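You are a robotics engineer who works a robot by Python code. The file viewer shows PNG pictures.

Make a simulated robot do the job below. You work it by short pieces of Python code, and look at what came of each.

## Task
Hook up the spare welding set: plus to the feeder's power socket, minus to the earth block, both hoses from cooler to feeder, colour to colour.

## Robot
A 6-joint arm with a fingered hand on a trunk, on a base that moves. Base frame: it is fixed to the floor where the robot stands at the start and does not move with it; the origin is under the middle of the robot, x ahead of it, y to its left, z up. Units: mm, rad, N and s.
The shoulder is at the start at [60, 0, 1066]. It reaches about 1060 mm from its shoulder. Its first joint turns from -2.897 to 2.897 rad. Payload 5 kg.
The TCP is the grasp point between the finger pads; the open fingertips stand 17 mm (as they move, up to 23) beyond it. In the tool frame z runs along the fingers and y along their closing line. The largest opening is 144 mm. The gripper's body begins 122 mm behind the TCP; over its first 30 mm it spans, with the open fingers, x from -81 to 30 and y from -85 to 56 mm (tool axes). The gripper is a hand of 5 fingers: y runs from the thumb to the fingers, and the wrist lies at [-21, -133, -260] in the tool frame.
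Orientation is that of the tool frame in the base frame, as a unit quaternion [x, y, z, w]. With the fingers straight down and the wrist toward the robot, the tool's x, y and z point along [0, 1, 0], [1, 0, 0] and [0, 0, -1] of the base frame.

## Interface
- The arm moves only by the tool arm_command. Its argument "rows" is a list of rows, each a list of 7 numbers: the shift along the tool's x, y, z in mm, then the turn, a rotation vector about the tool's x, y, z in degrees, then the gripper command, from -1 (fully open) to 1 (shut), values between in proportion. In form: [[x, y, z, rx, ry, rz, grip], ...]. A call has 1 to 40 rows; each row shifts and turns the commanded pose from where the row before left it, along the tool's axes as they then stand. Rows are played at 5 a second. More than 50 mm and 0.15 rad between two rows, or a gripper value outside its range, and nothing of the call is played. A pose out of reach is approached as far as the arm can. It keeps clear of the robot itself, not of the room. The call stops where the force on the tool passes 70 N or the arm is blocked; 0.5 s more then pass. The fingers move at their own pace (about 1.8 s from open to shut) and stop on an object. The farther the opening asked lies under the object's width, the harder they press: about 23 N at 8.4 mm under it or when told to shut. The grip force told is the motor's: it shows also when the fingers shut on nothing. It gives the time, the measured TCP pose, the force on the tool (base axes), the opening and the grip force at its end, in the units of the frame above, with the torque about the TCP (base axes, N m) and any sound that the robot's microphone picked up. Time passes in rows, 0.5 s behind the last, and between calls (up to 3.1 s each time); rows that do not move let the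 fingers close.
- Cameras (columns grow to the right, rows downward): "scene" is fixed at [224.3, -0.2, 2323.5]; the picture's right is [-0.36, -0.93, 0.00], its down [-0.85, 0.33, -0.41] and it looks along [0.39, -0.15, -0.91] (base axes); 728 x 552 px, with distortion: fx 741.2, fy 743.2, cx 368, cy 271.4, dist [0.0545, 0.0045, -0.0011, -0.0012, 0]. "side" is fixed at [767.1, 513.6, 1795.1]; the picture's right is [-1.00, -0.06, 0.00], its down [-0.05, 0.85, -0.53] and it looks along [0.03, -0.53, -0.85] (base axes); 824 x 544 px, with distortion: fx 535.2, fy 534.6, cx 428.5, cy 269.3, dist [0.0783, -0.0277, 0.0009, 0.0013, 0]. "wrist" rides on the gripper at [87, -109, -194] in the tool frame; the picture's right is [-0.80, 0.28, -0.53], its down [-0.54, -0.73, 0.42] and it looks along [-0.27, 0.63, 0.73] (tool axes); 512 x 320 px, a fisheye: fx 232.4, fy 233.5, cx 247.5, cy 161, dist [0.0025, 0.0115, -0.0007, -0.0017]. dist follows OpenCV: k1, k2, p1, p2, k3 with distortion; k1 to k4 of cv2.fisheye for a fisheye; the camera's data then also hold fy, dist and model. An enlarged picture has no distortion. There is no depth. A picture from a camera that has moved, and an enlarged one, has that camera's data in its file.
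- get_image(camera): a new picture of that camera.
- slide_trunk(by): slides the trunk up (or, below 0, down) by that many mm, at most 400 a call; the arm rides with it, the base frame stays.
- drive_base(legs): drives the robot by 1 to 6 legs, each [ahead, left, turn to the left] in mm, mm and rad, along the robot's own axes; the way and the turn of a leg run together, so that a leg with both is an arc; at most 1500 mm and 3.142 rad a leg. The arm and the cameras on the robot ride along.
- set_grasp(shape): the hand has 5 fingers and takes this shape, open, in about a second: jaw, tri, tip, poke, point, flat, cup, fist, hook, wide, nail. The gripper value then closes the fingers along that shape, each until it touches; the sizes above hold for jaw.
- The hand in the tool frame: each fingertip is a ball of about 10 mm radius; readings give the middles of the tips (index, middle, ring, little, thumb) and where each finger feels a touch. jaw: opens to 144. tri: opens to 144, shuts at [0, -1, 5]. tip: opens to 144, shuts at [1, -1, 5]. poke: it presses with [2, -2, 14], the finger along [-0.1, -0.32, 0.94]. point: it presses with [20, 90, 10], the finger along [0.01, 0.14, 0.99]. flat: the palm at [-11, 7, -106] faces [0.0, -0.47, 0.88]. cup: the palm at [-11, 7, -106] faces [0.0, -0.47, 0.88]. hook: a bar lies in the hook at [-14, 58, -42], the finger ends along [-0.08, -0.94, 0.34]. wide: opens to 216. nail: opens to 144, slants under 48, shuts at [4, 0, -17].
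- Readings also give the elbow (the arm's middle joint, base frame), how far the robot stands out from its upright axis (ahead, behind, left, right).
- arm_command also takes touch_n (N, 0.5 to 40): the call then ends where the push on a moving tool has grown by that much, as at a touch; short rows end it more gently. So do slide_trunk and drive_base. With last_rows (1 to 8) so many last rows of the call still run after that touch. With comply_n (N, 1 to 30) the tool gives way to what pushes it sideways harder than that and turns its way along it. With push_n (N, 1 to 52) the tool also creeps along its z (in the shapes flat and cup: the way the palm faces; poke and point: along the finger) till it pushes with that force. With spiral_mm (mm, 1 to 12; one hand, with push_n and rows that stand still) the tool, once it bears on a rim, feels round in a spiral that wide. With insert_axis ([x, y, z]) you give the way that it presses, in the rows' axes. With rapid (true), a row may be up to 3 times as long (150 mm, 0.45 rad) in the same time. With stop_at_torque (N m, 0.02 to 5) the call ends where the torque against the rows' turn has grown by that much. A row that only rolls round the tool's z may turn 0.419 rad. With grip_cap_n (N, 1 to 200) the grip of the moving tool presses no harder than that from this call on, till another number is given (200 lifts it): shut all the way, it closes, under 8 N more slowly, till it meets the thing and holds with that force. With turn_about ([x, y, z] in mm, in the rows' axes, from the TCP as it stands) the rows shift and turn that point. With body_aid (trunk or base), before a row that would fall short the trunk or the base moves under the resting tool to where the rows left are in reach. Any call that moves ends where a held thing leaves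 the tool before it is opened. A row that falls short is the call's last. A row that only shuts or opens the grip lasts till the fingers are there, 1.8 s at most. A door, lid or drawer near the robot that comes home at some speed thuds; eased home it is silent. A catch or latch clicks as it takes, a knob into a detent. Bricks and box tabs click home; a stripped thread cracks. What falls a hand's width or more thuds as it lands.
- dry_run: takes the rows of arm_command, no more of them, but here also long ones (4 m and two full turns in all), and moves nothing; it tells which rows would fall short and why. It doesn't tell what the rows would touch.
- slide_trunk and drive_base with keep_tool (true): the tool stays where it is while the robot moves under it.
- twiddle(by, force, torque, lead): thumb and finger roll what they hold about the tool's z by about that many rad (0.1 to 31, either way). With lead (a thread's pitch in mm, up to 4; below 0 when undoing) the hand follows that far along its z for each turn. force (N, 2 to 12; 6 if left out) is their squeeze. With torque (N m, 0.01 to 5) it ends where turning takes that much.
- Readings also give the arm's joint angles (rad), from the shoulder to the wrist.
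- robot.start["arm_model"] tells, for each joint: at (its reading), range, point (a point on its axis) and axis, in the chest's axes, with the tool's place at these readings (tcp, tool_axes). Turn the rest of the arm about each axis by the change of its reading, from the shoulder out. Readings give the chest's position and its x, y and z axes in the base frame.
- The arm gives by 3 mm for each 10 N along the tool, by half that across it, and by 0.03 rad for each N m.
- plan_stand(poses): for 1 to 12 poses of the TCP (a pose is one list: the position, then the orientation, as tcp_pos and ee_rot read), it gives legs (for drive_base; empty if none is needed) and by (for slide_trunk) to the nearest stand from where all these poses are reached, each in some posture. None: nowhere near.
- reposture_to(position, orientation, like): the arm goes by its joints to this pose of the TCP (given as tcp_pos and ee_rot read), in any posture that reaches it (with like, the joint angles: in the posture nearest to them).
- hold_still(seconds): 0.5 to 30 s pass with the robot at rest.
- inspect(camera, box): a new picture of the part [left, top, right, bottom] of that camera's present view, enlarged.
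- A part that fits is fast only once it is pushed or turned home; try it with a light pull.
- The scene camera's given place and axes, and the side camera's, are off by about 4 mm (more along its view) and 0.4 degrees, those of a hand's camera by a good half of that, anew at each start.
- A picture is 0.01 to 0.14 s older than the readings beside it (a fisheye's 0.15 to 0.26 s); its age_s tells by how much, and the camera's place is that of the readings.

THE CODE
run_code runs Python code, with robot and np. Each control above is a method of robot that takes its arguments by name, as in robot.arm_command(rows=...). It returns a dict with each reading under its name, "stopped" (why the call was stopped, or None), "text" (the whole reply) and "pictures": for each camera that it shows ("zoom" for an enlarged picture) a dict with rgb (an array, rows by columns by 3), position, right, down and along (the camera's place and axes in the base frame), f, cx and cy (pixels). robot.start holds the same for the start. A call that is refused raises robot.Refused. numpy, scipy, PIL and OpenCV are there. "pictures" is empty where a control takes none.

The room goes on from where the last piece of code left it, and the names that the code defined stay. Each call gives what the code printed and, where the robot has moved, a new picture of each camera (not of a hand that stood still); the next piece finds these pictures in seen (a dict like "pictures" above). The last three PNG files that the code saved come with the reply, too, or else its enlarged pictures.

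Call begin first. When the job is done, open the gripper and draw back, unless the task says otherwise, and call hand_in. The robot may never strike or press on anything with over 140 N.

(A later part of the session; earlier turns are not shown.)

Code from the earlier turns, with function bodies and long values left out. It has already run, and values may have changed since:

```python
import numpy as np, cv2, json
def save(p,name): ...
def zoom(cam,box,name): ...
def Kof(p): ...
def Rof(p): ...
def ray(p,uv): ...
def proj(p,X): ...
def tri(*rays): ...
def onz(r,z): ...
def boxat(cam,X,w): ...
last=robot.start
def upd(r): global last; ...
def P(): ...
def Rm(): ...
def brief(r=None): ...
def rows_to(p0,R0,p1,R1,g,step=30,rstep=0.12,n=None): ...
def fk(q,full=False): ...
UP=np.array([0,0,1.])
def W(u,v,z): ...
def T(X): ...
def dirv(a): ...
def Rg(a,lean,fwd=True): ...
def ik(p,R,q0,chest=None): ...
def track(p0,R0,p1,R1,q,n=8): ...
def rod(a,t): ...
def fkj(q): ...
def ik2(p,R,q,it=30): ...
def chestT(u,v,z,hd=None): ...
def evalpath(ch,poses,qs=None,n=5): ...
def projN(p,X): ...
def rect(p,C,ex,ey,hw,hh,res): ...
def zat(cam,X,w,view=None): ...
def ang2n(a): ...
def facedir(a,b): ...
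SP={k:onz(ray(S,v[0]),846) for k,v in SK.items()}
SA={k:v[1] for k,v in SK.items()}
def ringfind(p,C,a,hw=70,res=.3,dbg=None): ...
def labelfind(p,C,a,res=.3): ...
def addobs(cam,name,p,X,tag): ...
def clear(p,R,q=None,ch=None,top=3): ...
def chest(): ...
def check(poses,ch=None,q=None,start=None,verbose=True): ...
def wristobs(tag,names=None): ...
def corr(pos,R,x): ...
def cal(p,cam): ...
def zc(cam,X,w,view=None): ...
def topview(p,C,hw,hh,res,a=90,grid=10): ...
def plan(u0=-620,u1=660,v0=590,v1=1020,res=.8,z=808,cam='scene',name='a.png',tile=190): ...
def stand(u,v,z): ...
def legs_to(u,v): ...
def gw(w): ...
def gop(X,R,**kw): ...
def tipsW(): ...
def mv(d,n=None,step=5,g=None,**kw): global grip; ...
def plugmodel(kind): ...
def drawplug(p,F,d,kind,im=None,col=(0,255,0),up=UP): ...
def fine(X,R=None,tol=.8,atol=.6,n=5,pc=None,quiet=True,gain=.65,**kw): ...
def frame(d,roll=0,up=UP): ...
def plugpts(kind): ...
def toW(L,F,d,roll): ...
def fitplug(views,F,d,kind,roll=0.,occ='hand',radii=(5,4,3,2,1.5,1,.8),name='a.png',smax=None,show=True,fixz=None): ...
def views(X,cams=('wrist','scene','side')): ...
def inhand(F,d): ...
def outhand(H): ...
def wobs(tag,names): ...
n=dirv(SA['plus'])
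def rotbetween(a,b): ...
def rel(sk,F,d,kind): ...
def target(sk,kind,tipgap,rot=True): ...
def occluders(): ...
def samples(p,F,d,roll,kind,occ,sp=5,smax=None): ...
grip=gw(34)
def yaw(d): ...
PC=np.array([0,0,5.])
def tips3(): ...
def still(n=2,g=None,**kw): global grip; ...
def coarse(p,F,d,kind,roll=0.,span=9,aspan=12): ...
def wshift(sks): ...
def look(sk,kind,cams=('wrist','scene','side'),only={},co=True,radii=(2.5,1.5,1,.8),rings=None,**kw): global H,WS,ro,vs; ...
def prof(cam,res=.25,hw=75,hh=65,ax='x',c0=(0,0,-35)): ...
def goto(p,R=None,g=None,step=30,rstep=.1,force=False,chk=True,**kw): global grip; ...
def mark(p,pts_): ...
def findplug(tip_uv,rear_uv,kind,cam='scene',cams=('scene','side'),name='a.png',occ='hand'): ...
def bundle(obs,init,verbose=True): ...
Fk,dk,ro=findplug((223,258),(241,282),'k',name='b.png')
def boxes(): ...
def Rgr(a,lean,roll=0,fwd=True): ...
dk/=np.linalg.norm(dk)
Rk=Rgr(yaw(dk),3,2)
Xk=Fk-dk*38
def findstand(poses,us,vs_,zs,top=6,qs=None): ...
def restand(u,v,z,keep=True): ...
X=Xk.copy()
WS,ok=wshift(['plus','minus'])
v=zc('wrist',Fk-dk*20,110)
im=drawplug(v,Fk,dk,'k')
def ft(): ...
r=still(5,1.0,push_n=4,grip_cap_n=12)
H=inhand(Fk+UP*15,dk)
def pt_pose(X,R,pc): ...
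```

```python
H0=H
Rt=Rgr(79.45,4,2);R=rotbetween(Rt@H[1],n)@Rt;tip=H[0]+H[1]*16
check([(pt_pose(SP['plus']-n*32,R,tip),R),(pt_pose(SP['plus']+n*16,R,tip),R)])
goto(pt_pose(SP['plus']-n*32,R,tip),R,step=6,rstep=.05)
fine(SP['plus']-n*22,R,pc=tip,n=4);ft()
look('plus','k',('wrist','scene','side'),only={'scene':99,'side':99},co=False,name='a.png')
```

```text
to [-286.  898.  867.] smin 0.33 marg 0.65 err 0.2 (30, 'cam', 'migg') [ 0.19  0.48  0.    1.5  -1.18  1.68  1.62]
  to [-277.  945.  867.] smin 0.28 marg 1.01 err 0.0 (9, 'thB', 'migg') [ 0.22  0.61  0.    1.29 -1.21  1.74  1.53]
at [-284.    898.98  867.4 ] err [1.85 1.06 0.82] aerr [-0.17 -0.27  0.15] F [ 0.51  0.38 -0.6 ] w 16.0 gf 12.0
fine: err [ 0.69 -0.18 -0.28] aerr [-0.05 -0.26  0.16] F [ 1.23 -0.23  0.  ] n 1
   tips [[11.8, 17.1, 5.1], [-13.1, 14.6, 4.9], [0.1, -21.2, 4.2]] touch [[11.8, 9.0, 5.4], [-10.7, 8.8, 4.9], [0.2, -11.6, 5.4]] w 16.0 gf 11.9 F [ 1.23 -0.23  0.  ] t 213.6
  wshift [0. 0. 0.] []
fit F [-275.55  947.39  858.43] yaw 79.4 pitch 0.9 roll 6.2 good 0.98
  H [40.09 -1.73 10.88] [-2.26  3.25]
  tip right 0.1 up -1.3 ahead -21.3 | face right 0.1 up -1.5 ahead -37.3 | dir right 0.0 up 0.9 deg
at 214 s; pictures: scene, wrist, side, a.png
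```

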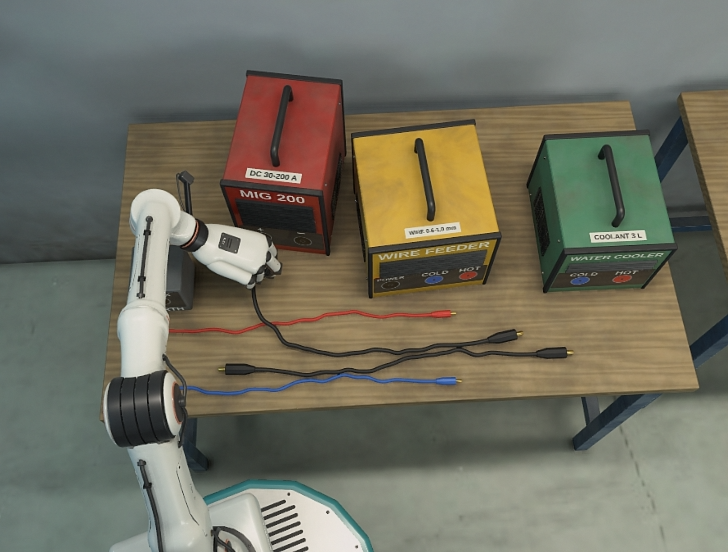

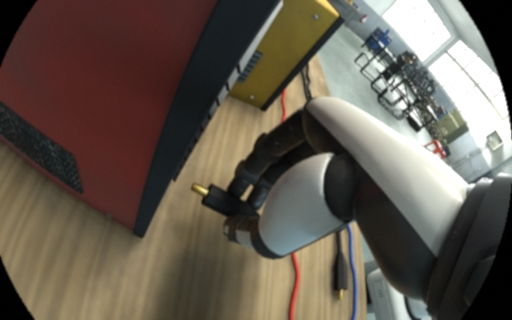

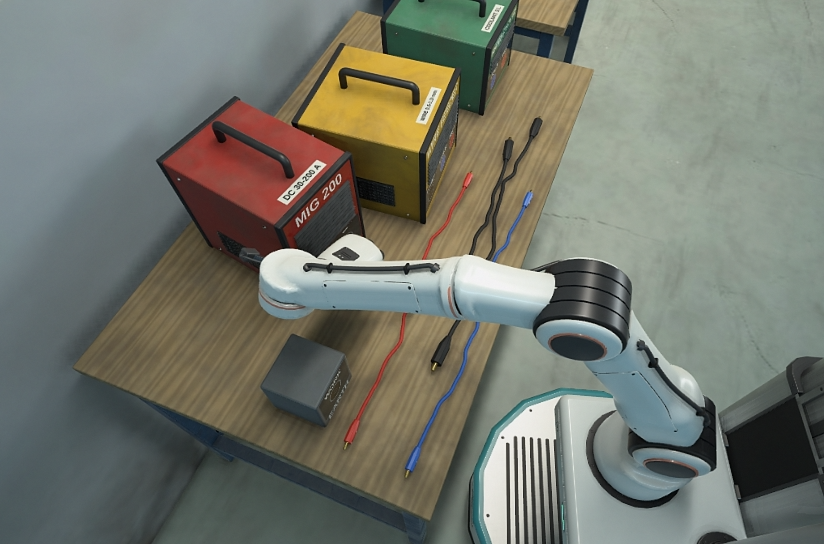

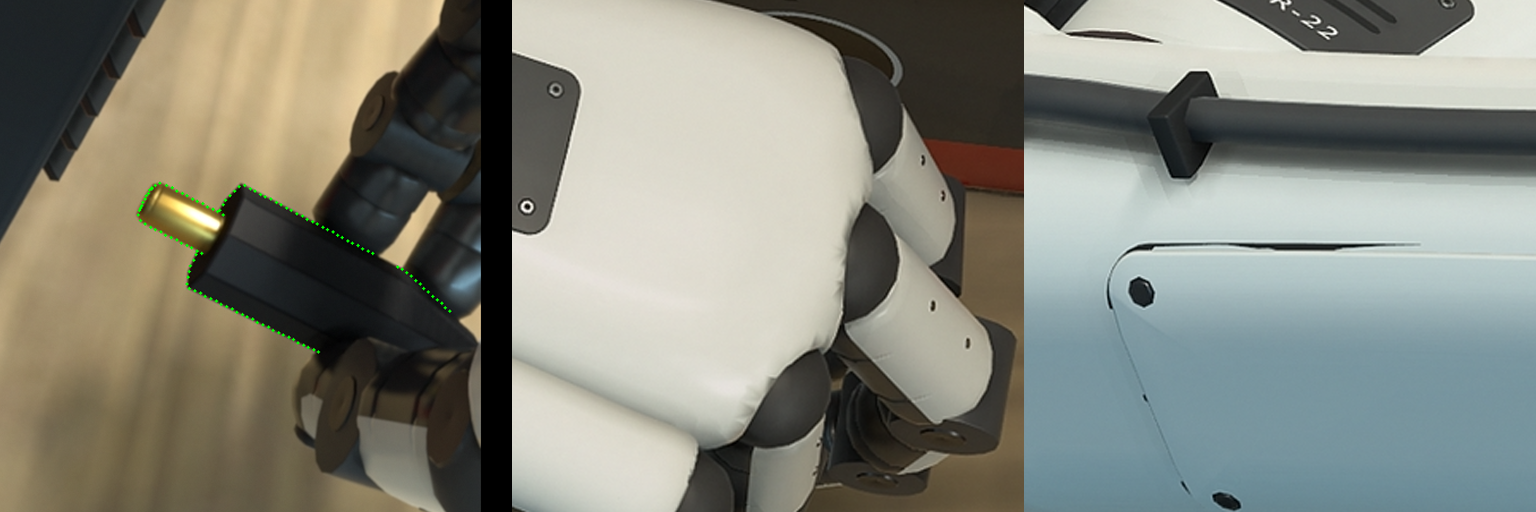

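```python
def tiprel(sk,kind):
    F,d=outhand(H);return rel(sk,F,d,kind)
H=(H[0]+np.array([.4,-.3,-.6]),H[1]);tip=H[0]+H[1]*16
fine(SP['plus']-n*5,R,pc=tip,n=4,tol=.6,touch_n=4);tiprel('plus','k')
r=mv(n*18,step=1,touch_n=3);tiprel('plus','k');ft();print(r['text'])
save(zc('wrist',P()+Rm()@PC+n*20,110),'a.png')
```

```text
fine: err [-0.32  0.95 -0.74] aerr [-0.06 -0.27  0.27] F [ 0.66 -0.73 -1.3 ] n 3
  tip right -0.5 up -0.7 ahead -4.1 | face right -0.5 up -1.0 ahead -20.1 | dir right -0.1 up 1.0 deg
at [-278.68  933.73  867.3 ] F [ 0.5  -1.21 -1.  ] w 15.9 gf 12.3 stop stopped in row 15: the force on the tool changed by as much as was asked; the commanded pose now lies on the row's line, as far along as the tool got
  tip right -0.5 up 0.4 ahead 5.9 | face right -0.5 up 0.1 ahead -10.1 | dir right 0.1 up 1.0 deg
   tips [[11.8, 17.1, 5.1], [-12.0, 14.8, 4.8], [0.1, -21.2, 4.2]] touch [[12.8, 9.3, 5.7], [-10.1, 8.0, 4.6], [0.8, -11.7, 4.2]] w 15.9 gf 12.3 F [ 0.5  -1.21 -1.  ] t 221.1
t: 221.1
tcp_pos: [974.2, -23.5, 867.3]
ee_rot: [0.963, -0.266, 0.031, 0.029]
force: [-1.3, -0.1, -1.0]
moment: [-0.01, 0.03, 0.06]
gripper_width: 15.9
grip_force: 12.3
shape: tri
fingertips: [[11.8, 17.1, 5.1], [-12.0, 14.8, 4.8], [-35.7, -6.0, -93.2], [-52.9, -7.6, -100.8], [0.1, -21.2, 4.2]]
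touch: [[12.8, 9.3, 5.7], [-10.1, 8.0, 4.6], -, -, [0.8, -11.7, 4.2]]
joint angles: [0.211, 0.578, 0.0, 1.346, -1.204, 1.726, 1.555]
elbow: [623.6, 208.4, 1225.5]
joints allow a turn about the tool's z of: [0.873, -1.396]
trunk travel left (down, up): [-359.0, 231.0]
robot x, y, heading: [343.7, 258.6, -0.012]
stands out: [783.0, 319.0, 319.0, 335.0]
chest position: [344.1, 257.6, 949.8]
chest axes: [[1.0, -0.0097, -0.0014], [0.0097, 1.0, 0.0002], [0.0014, -0.0002, 1.0]]
stopped in row 15: the force on the tool changed by as much as was asked; the commanded pose now lies on the row's line, as far along as the tool got
at 221 s; pictures: scene, wrist, side, a.png
```

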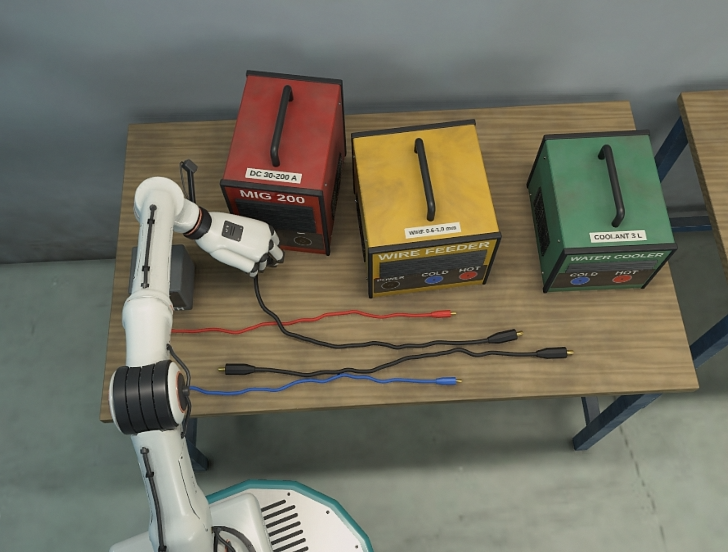

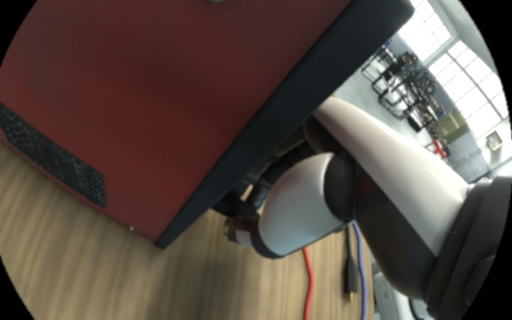

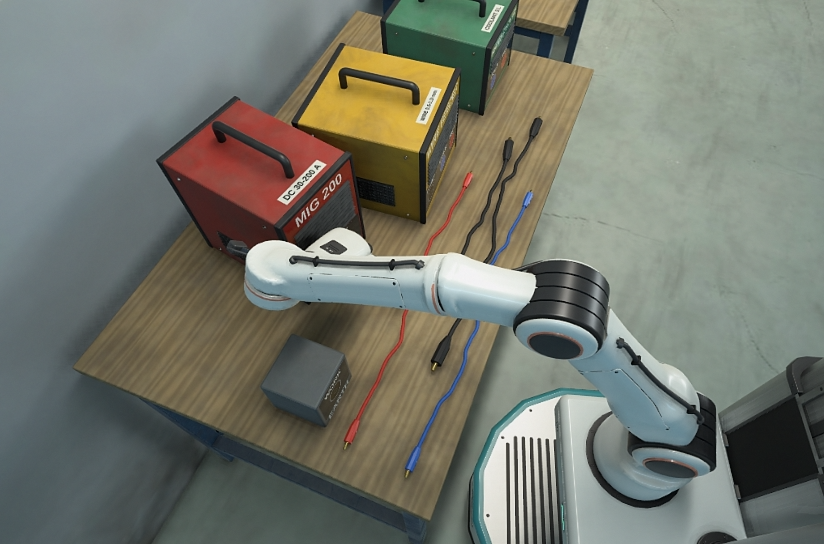

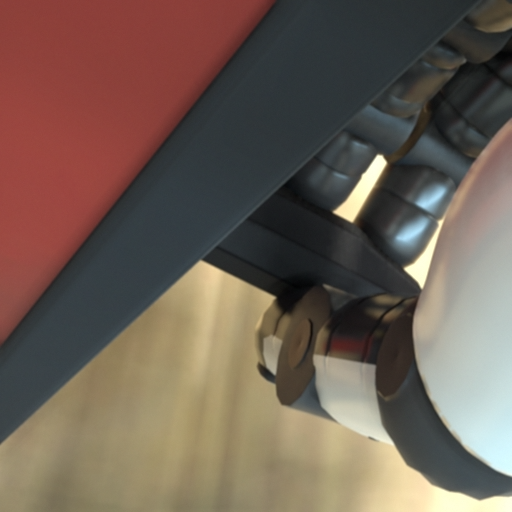

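```python
def extra(r):
    ls=[l for l in r['text'].split('\n') if not any(l.startswith(k) for k in ('t:','tcp_pos','ee_rot','force','moment','gripper_w','grip_f','shape','fingertips','touch:','joint','elbow','trunk tr','robot x','stands','chest','mean force'))]
    return ls
def pushlog(sk,kind,steps,step=1.5,fmax=20,**kw):
    n_=dirv(SA[sk]);e_=dirv(SA[sk]-90)
    for i in range(steps):
        s=Rm().T@n_*step/2
        r=upd(robot.arm_command(rows=[[*map(float,s),0,0,0,grip]]*2+[[0,0,0,0,0,0,grip]]*2,**kw));F,d=outhand(H);f=np.array(r.get('mean force',r['force']));x=F-SP[sk]
        print('face ahead %.1f right %.1f up %.1f | F along %.1f right %.1f up %.1f'%(x@n_,x@e_,x[2],f@n_,f@e_,f[2]),'gf',r['grip_force'],'tipx',[r['fingertips'][k][0] for k in (0,1,4)],extra(r))
        if r['stopped'] or abs(f@n_)>fmax or any('click' in l for l in extra(r)): break
    return r
still(2,grip_cap_n=20)
r=pushlog('plus','k',9,fmax=16)
save(zc('wrist',P()+Rm()@PC+n*20,110),'a.png')
```

```text
face ahead -10.0 right 0.2 up -1.4 | F along -2.7 right 0.1 up -1.5 gf 20.1 tipx [11.8, -13.0, -0.1] []
face ahead -7.8 right 0.7 up -1.8 | F along -5.4 right 0.4 up -0.6 gf 19.7 tipx [11.8, -13.0, -0.1] []
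face ahead -5.3 right 0.6 up -1.3 | F along -3.6 right 0.1 up -1.1 gf 20.1 tipx [11.8, -13.0, -0.1] []
face ahead -5.8 right 0.2 up -2.5 | F along -3.9 right 1.0 up -0.6 gf 20.2 tipx [11.8, -13.0, -0.1] []
face ahead -3.7 right 1.5 up -0.7 | F along -5.8 right -0.0 up -0.9 gf 19.5 tipx [11.8, -13.0, 0.0] []
face ahead -4.3 right -0.3 up -0.7 | F along -7.5 right 0.8 up -0.1 gf 20.0 tipx [11.8, -13.0, -0.1] []
face ahead -2.2 right 2.1 up -2.0 | F along -10.2 right 0.9 up -0.5 gf 20.4 tipx [11.8, -13.9, -0.1] []
face ahead -1.8 right 2.3 up -1.7 | F along -11.6 right 0.7 up -0.5 gf 20.5 tipx [11.8, -13.9, -0.1] []
face ahead -1.4 right 0.3 up -1.6 | F along -15.2 right 1.0 up 0.5 gf 20.1 tipx [12.0, -13.9, -0.1] []
at 230 s; pictures: scene, wrist, side, a.png
```

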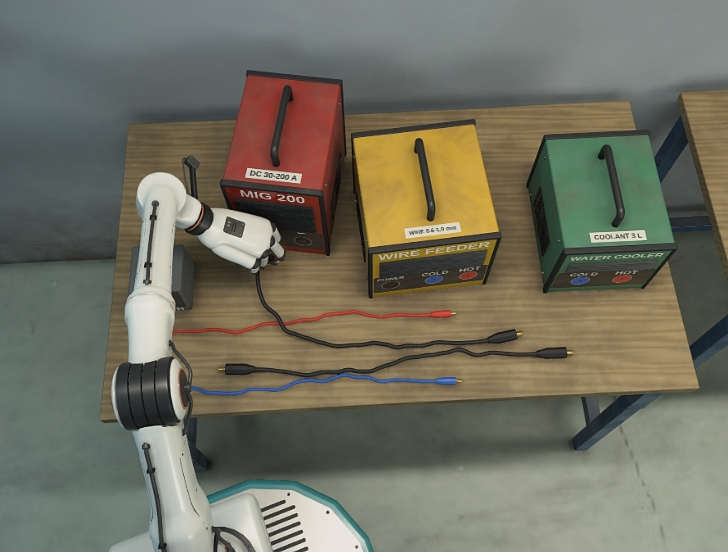

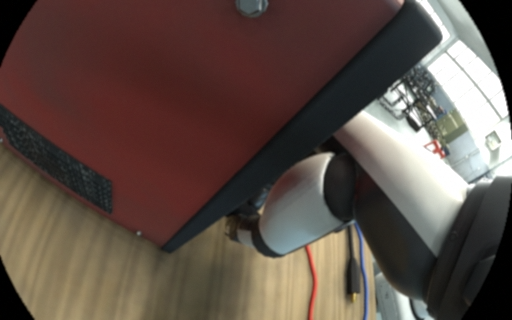

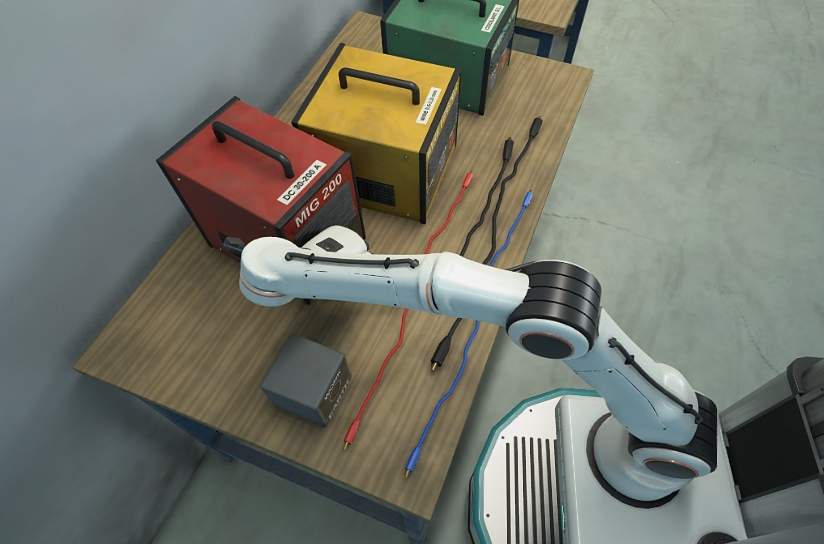

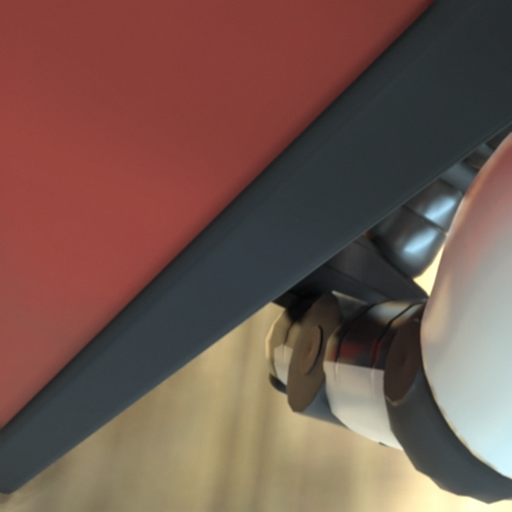

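```python
still(2,grip_cap_n=200)
r=pushlog('plus','k',6,fmax=23)
save(zc('wrist',P()+Rm()@PC+n*20,110),'a.png');ft()
```

```text
face ahead -1.2 right 1.3 up -2.8 | F along -17.5 right 1.8 up 1.0 gf 23.0 tipx [12.0, -12.8, -2.5] []
face ahead -1.1 right 1.2 up -3.1 | F along -18.6 right 2.5 up 1.7 gf 23.6 tipx [12.0, -12.8, -2.5] []
face ahead -0.6 right 1.5 up -2.9 | F along -20.1 right 1.7 up 1.0 gf 23.0 tipx [12.0, -12.8, -3.6] []
face ahead 1.2 right 0.5 up -1.6 | F along -22.1 right 1.8 up 2.1 gf 22.9 tipx [12.0, -12.4, -3.6] []
face ahead 2.8 right 0.8 up -2.5 | F along -20.9 right 1.6 up 1.5 gf 22.8 tipx [12.0, -12.4, -3.6] []
face ahead 3.6 right 1.5 up -1.3 | F along -22.3 right 1.5 up 1.6 gf 22.8 tipx [12.0, -12.4, -4.2] []
   tips [[12.0, 16.8, 4.9], [-12.4, 16.5, 5.9], [-4.2, -19.3, 3.6]] touch [[10.5, 9.6, 5.5], [-12.5, 9.6, 5.9], [-3.4, -12.0, 3.8]] w 13.6 gf 22.8 F [ -3.59 -22.61   2.2 ] t 235.9
at 236 s; pictures: scene, wrist, side, a.png
```

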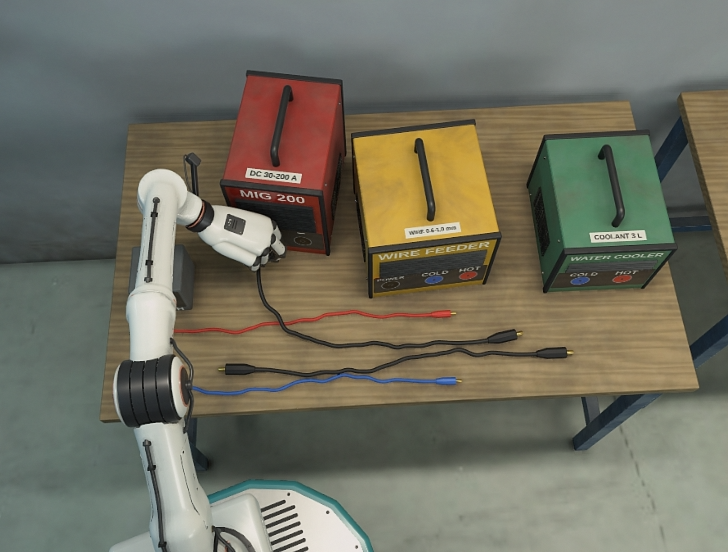

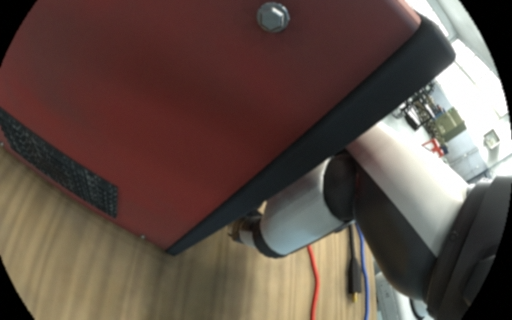

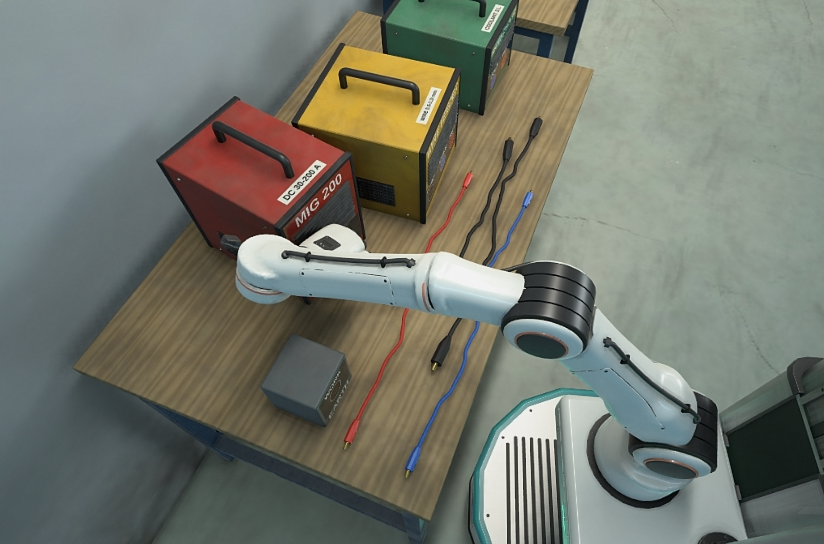

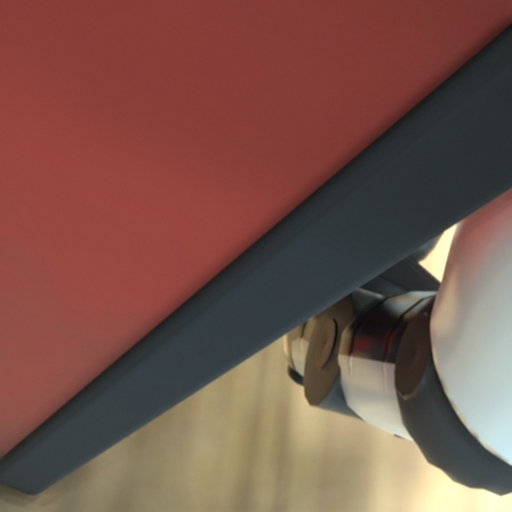

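```python
r=pushlog('plus','k',4,step=-2,fmax=99)
f=np.array(last['mean force'])@n
if f<-3: r=pushlog('plus','k',1,step=-2,fmax=99)
still(4,gw(38));ft()
mv(-n*12+UP*6,step=4)
mv(-n*25+UP*35,step=8)
gop(W(-290,840,950),Rgr(100,30))
def seat(sk,kind,cams=('scene','side'),name='a.png',rings=None,gap=0,roll=0.):
    n_=dirv(SA[sk]);F=SP[sk]-n_*gap;vs=views(F-n_*20,cams)
    if 'wrist' in cams:
        WS,ok=wshift(rings or [sk]);vs[cams.index('wrist')]['position']+=WS
    F,d,ro=fitplug(vs,F,n_,kind,roll=roll,radii=(4,3,2,1.5,1,.8),smax=-1,name=name);rel(sk,F,d,kind);return F,d,ro,vs
F,d,ro,vs=seat('plus','k',('wrist','scene','side'),rings=['minus'])
```

```text
face ahead 3.6 right 1.5 up -1.3 | F along -20.0 right 0.7 up 1.8 gf 22.5 tipx [12.0, -12.4, -4.0] []
face ahead 3.4 right 0.9 up -2.2 | F along -14.1 right -0.3 up 2.0 gf 22.5 tipx [12.0, -12.4, -4.0] []
face ahead 2.8 right 0.7 up -2.0 | F along -7.9 right 0.2 up 0.3 gf 22.8 tipx [12.0, -12.1, -2.6] []
face ahead 1.8 right 1.2 up -1.1 | F along -4.5 right 0.4 up 0.1 gf 23.2 tipx [12.0, -12.1, -2.6] []
face ahead 1.2 right 1.1 up -0.8 | F along 2.1 right 0.2 up -0.9 gf 22.9 tipx [12.0, -12.1, -1.6] []
   tips [[12.1, 28.6, 5.8], [-12.4, 29.0, 5.1], [-0.4, -31.0, 4.5]] touch [] w 37.7 gf 0.1 F [-0.32  0.    0.7 ] t 242.4
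at [-276.82  932.54  872.9 ] F [-0.04 -0.85 -0.2 ] w 37.7 gf 0.0 stop None
at [-281.5   908.42  906.2 ] F [-0.5   0.89 -0.6 ] w 37.7 gf 0.0 stop None
at [-289.69  836.89  955.2 ] err [-0.16 -0.55  0.87] aerr [ 0.23 -0.03 -0.1 ] F [-0.2  -0.69  0.4 ] w 37.8 gf 0.1
fit F [-268.76  982.58  859.27] yaw 81.2 pitch 0.6 roll 2.6 good 0.98
  tip right -0.2 up -0.5 ahead 14.5 | face right 0.3 up -0.7 ahead -1.4 | dir right -1.7 up 0.6 deg
at 248 s; pictures: scene, wrist, side, a.png
```

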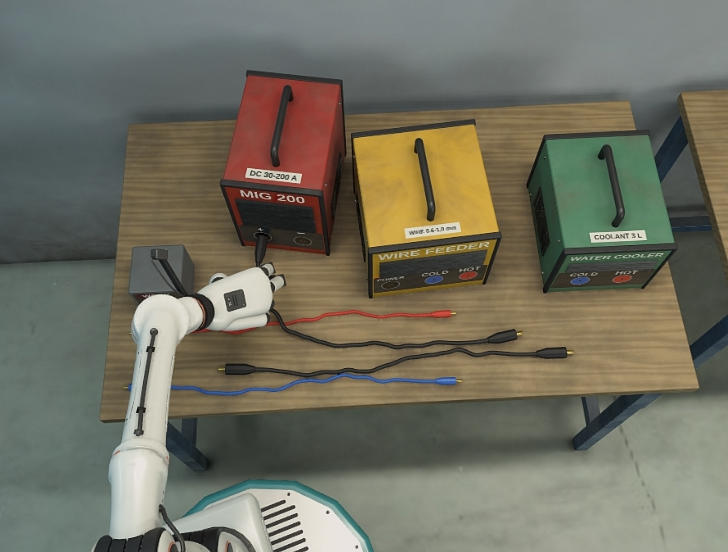

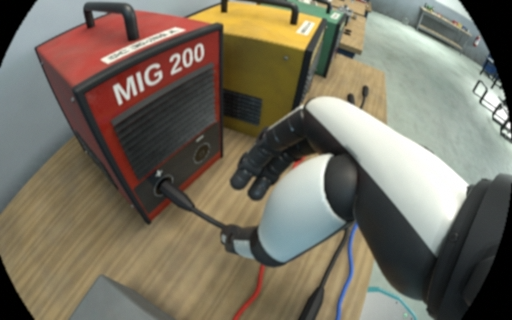

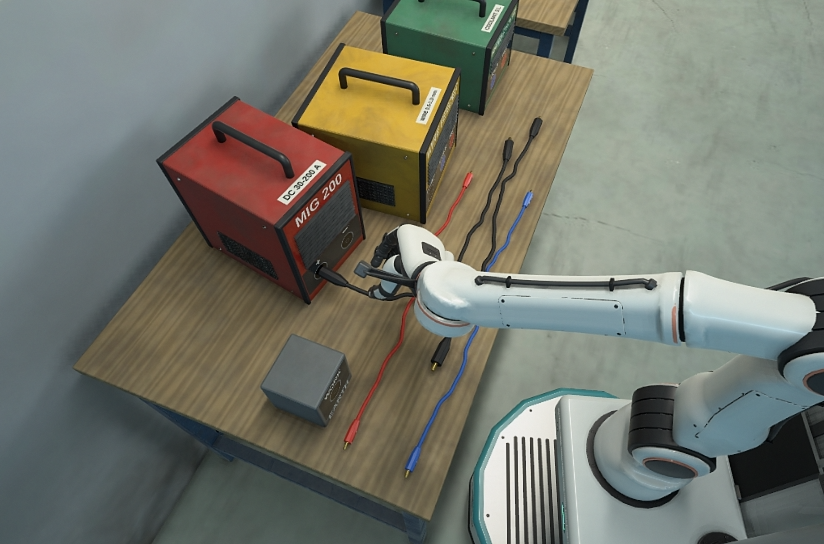

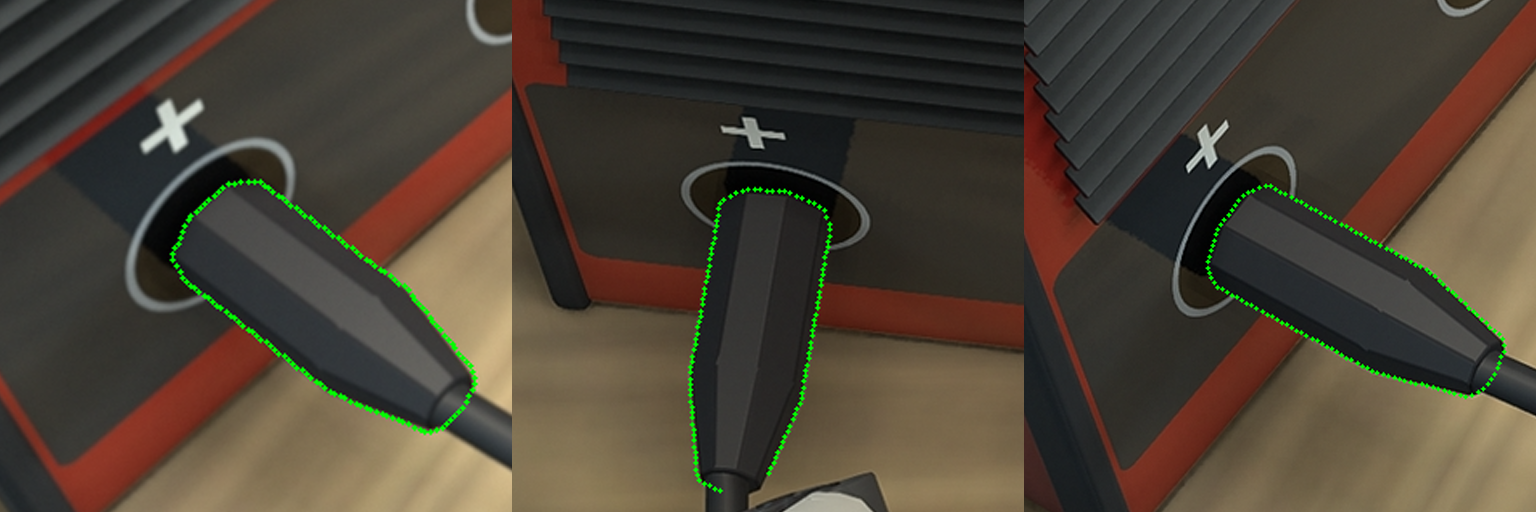

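```python
upd(robot.set_grasp(shape='tip'));still(2,gw(36))
PC=np.array([0.3,0,5.]);Rp=Rgr(80,38,0);Xp=F-d*36
gop(Xp-n*20+UP*45,Rp);fine(Xp+UP*20,Rp,n=2);fine(Xp-UP*.5,Rp,touch_n=4)
still(4,1.0);ft()
def gapnow(sk,kind,cams=('wrist','scene'),name='a.png',rings=None,show=True,gap=1,roll=0.):
    n_=dirv(SA[sk]);F=SP[sk]-n_*gap;vs=[zc(c_,F-n_*10,{'wrist':110,'scene':120,'side':135}[c_]) for c_ in cams]
    if 'wrist' in cams:
        WS,ok=wshift(rings or [sk]);vs[cams.index('wrist')]['position']+=WS
    F,d,ro=fitplug(vs,F,n_,kind,roll=roll,radii=(3,2,1,.8),smax=-1,name=name,show=show);rel(sk,F,d,kind);return F,d,ro
F,d,ro=gapnow('plus','k',rings=['plus','minus']);H=inhand(F,d)
```

```text
at [-281.36  922.55  908.3 ] err [-2.85 -1.53  0.64] aerr [ 0.02  0.17 -0.22] F [0.25 0.19 0.4 ] w 36.9 gf 0.0
fine: err [ 0.04  0.7  -0.66] aerr [ 0.02  0.13 -0.12] F [-0.06  0.51 -0.3 ] n 1
fine: err [-0.06  0.04  0.44] aerr [ 0.02  0.13 -0.12] F [-0.38  0.19  0.4 ] n 1
   tips [[1.1, 16.5, 5.3], [-12.0, -2.9, -83.7], [-0.4, -20.1, 3.4]] touch [[1.4, 9.4, 5.7], [1.0, -12.1, 3.9]] w 15.9 gf 23.2 F [-0.72  1.55  0.4 ] t 258.6
fit F [-268.82  982.01  859.94] yaw 81.3 pitch 1.9 roll 3.1 good 1.00
  tip right -0.2 up 0.5 ahead 14.0 | face right 0.3 up 0.0 ahead -2.0 | dir right -1.8 up 1.9 deg
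at 259 s; pictures: scene, wrist, side, a.png
```

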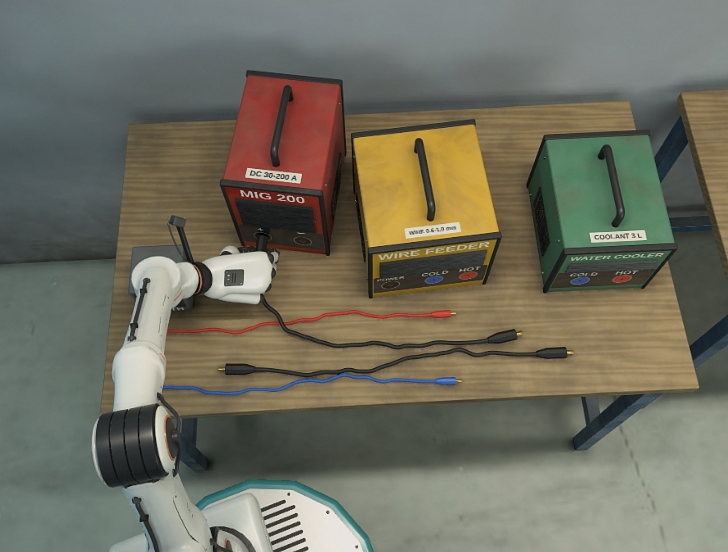

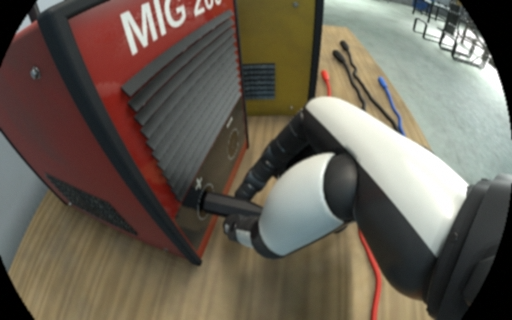

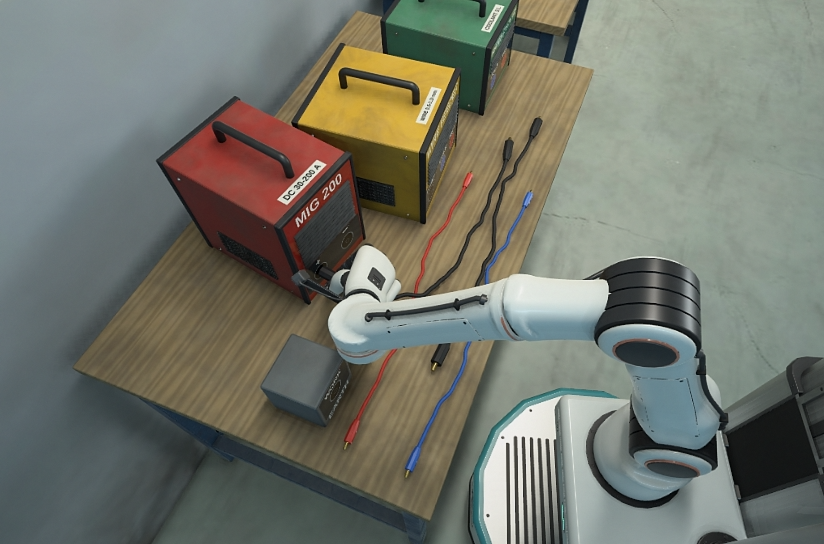

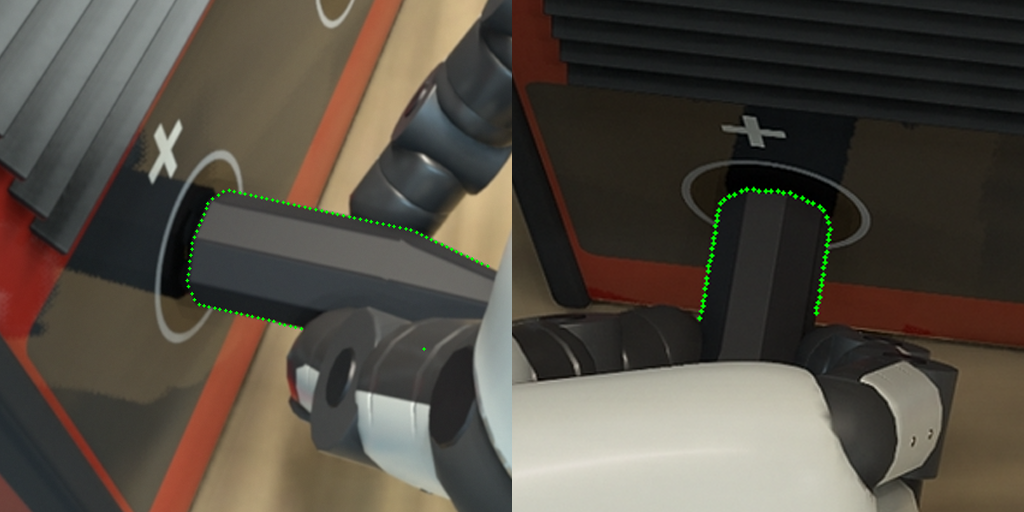

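```python
def probe(sk,kind,step,nsteps,fmax,rings=None,cams=('wrist','scene')):
    n_=dirv(SA[sk]);g_=1.5
    for i in range(nsteps):
        r=pushlog(sk,kind,1,step=step,fmax=99);F,d,ro=gapnow(sk,kind,cams=cams,rings=rings,show=(True),gap=g_);g_=-(F-SP[sk])@n_
        if abs(np.array(r['mean force'])@n_)>fmax or g_>5 or r['stopped']: break
probe('plus','k',2.5,8,20,rings=['plus','minus'])
```

```text
face ahead -1.6 right 0.6 up 0.0 | F along -4.0 right -2.5 up 0.4 gf 22.7 tipx [1.1, -12.0, -0.4] []
fit F [-268.81  982.    859.93] yaw 81.6 pitch 1.9 roll 3.5 good 1.00
  tip right -0.2 up 0.5 ahead 14.0 | face right 0.4 up -0.0 ahead -2.0 | dir right -2.1 up 1.9 deg
face ahead -0.8 right 0.1 up 0.5 | F along -9.2 right -1.9 up 0.8 gf 23.1 tipx [1.1, -12.0, -0.4] []
fit F [-268.78  982.04  860.05] yaw 81.5 pitch 1.8 roll 3.2 good 1.00
  tip right -0.2 up 0.6 ahead 14.0 | face right 0.4 up 0.1 ahead -2.0 | dir right -2.1 up 1.8 deg
face ahead -0.2 right 0.9 up 0.7 | F along -16.7 right -3.5 up 1.7 gf 22.8 tipx [1.1, -12.0, -1.4] []
fit F [-268.81  982.2   860.03] yaw 81.9 pitch 2.3 roll 4.2 good 1.00
  tip right -0.4 up 0.7 ahead 14.1 | face right 0.3 up 0.1 ahead -1.8 | dir right -2.5 up 2.3 deg
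face ahead -0.3 right 1.0 up 0.6 | F along -20.3 right -3.6 up 1.7 gf 22.6 tipx [1.2, -12.0, -1.6] []
fit F [-268.77  982.32  860.02] yaw 81.9 pitch 2.3 roll 4.3 good 1.00
  tip right -0.3 up 0.7 ahead 14.3 | face right 0.3 up 0.1 ahead -1.7 | dir right -2.5 up 2.3 deg
at 262 s; pictures: scene, wrist, side, a.png
```

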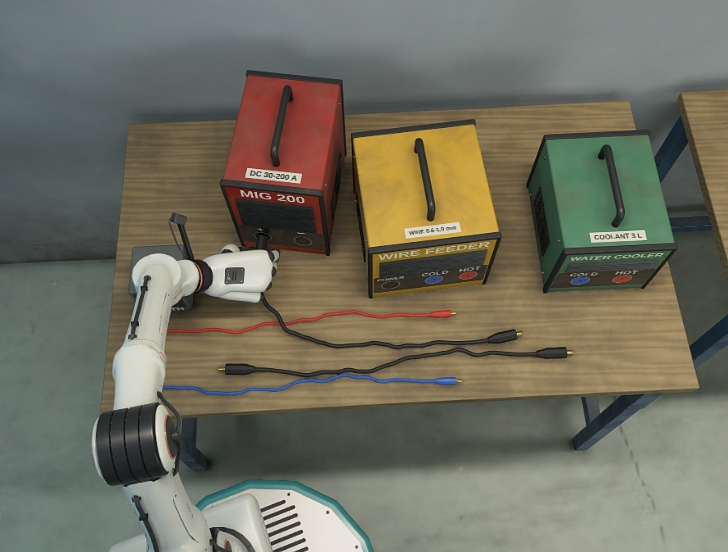

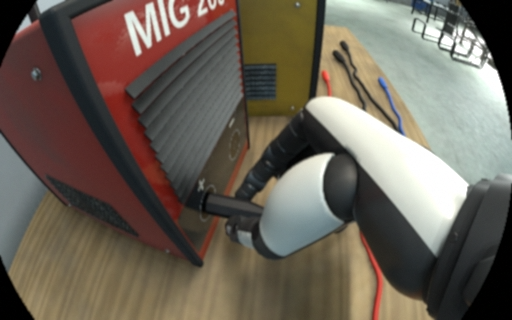

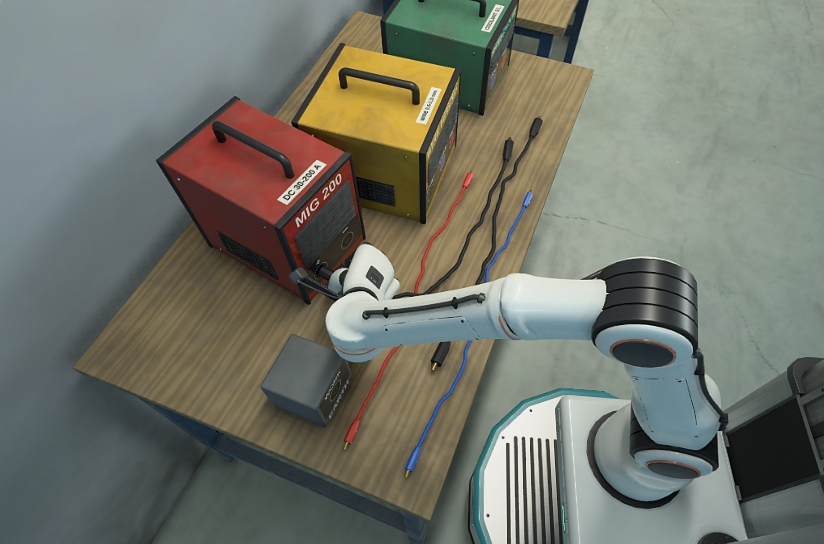

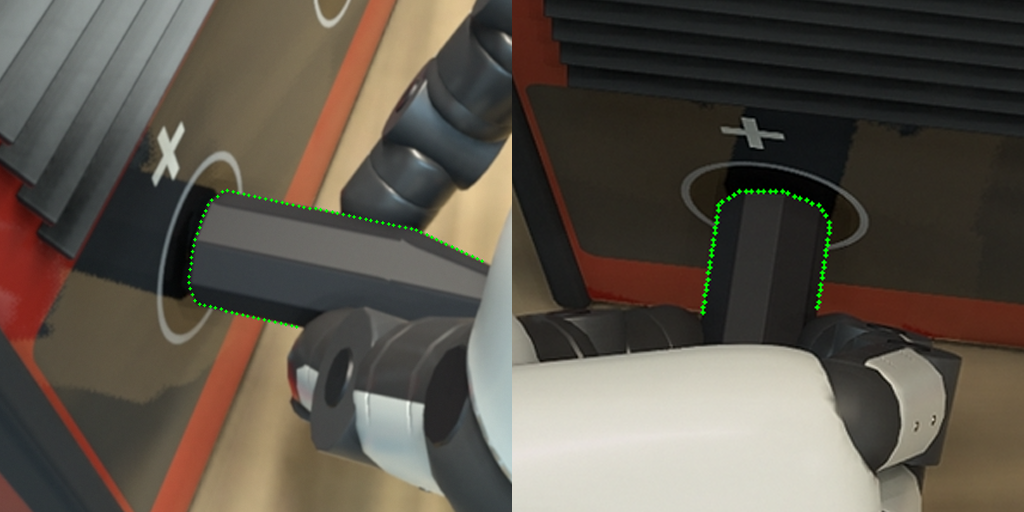

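```python
pushlog('plus','k',2,step=-2.5,fmax=99)
probe('plus','k',-1.5,9,8,rings=['plus','minus'])
```

```text
face ahead -0.5 right 1.0 up -0.0 | F along -12.7 right -2.7 up 1.7 gf 22.6 tipx [1.7, -12.0, -1.6] []
face ahead -1.0 right 0.9 up -0.1 | F along -8.4 right -1.8 up 2.5 gf 22.6 tipx [1.7, -12.0, 0.0] []
face ahead -1.0 right 0.9 up 0.4 | F along -5.1 right -1.9 up 2.2 gf 22.6 tipx [1.7, -12.0, 0.0] []
fit F [-268.7   982.24  859.97] yaw 81.9 pitch 1.9 roll 5.2 good 1.00
  tip right -0.3 up 0.6 ahead 14.2 | face right 0.4 up 0.0 ahead -1.8 | dir right -2.4 up 1.9 deg
face ahead -1.1 right 0.9 up 0.6 | F along -2.0 right -1.5 up 2.1 gf 23.0 tipx [1.7, -12.0, 0.0] []
fit F [-268.69  982.25  859.96] yaw 81.8 pitch 1.9 roll 4.6 good 1.00
  tip right -0.2 up 0.6 ahead 14.2 | face right 0.4 up 0.0 ahead -1.8 | dir right -2.3 up 1.9 deg
face ahead -0.9 right 0.6 up 1.0 | F along 0.7 right -0.4 up 0.6 gf 22.8 tipx [0.6, -12.0, 0.0] []
fit F [-268.75  982.2   859.94] yaw 81.7 pitch 1.7 roll 5.0 good 1.00
  tip right -0.2 up 0.5 ahead 14.2 | face right 0.4 up 0.0 ahead -1.8 | dir right -2.3 up 1.7 deg
face ahead -1.3 right 0.3 up 1.0 | F along 5.1 right 0.3 up 1.4 gf 22.6 tipx [0.6, -12.0, 0.0] []
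fit F [-268.82  982.25  860.18] yaw 81.4 pitch 2.2 roll 5.6 good 1.00
  tip right -0.2 up 0.9 ahead 14.2 | face right 0.3 up 0.2 ahead -1.8 | dir right -1.9 up 2.2 deg
face ahead -1.6 right 0.2 up 1.1 | F along 10.5 right 0.3 up 0.4 gf 23.1 tipx [0.6, -12.0, 0.0] []
fit F [-268.77  982.25  859.82] yaw 81.2 pitch 1.8 roll 3.8 good 1.00
  tip right -0.1 up 0.4 ahead 14.2 | face right 0.4 up -0.1 ahead -1.8 | dir right -1.8 up 1.8 deg
at 269 s; pictures: scene, wrist, side, a.png
```

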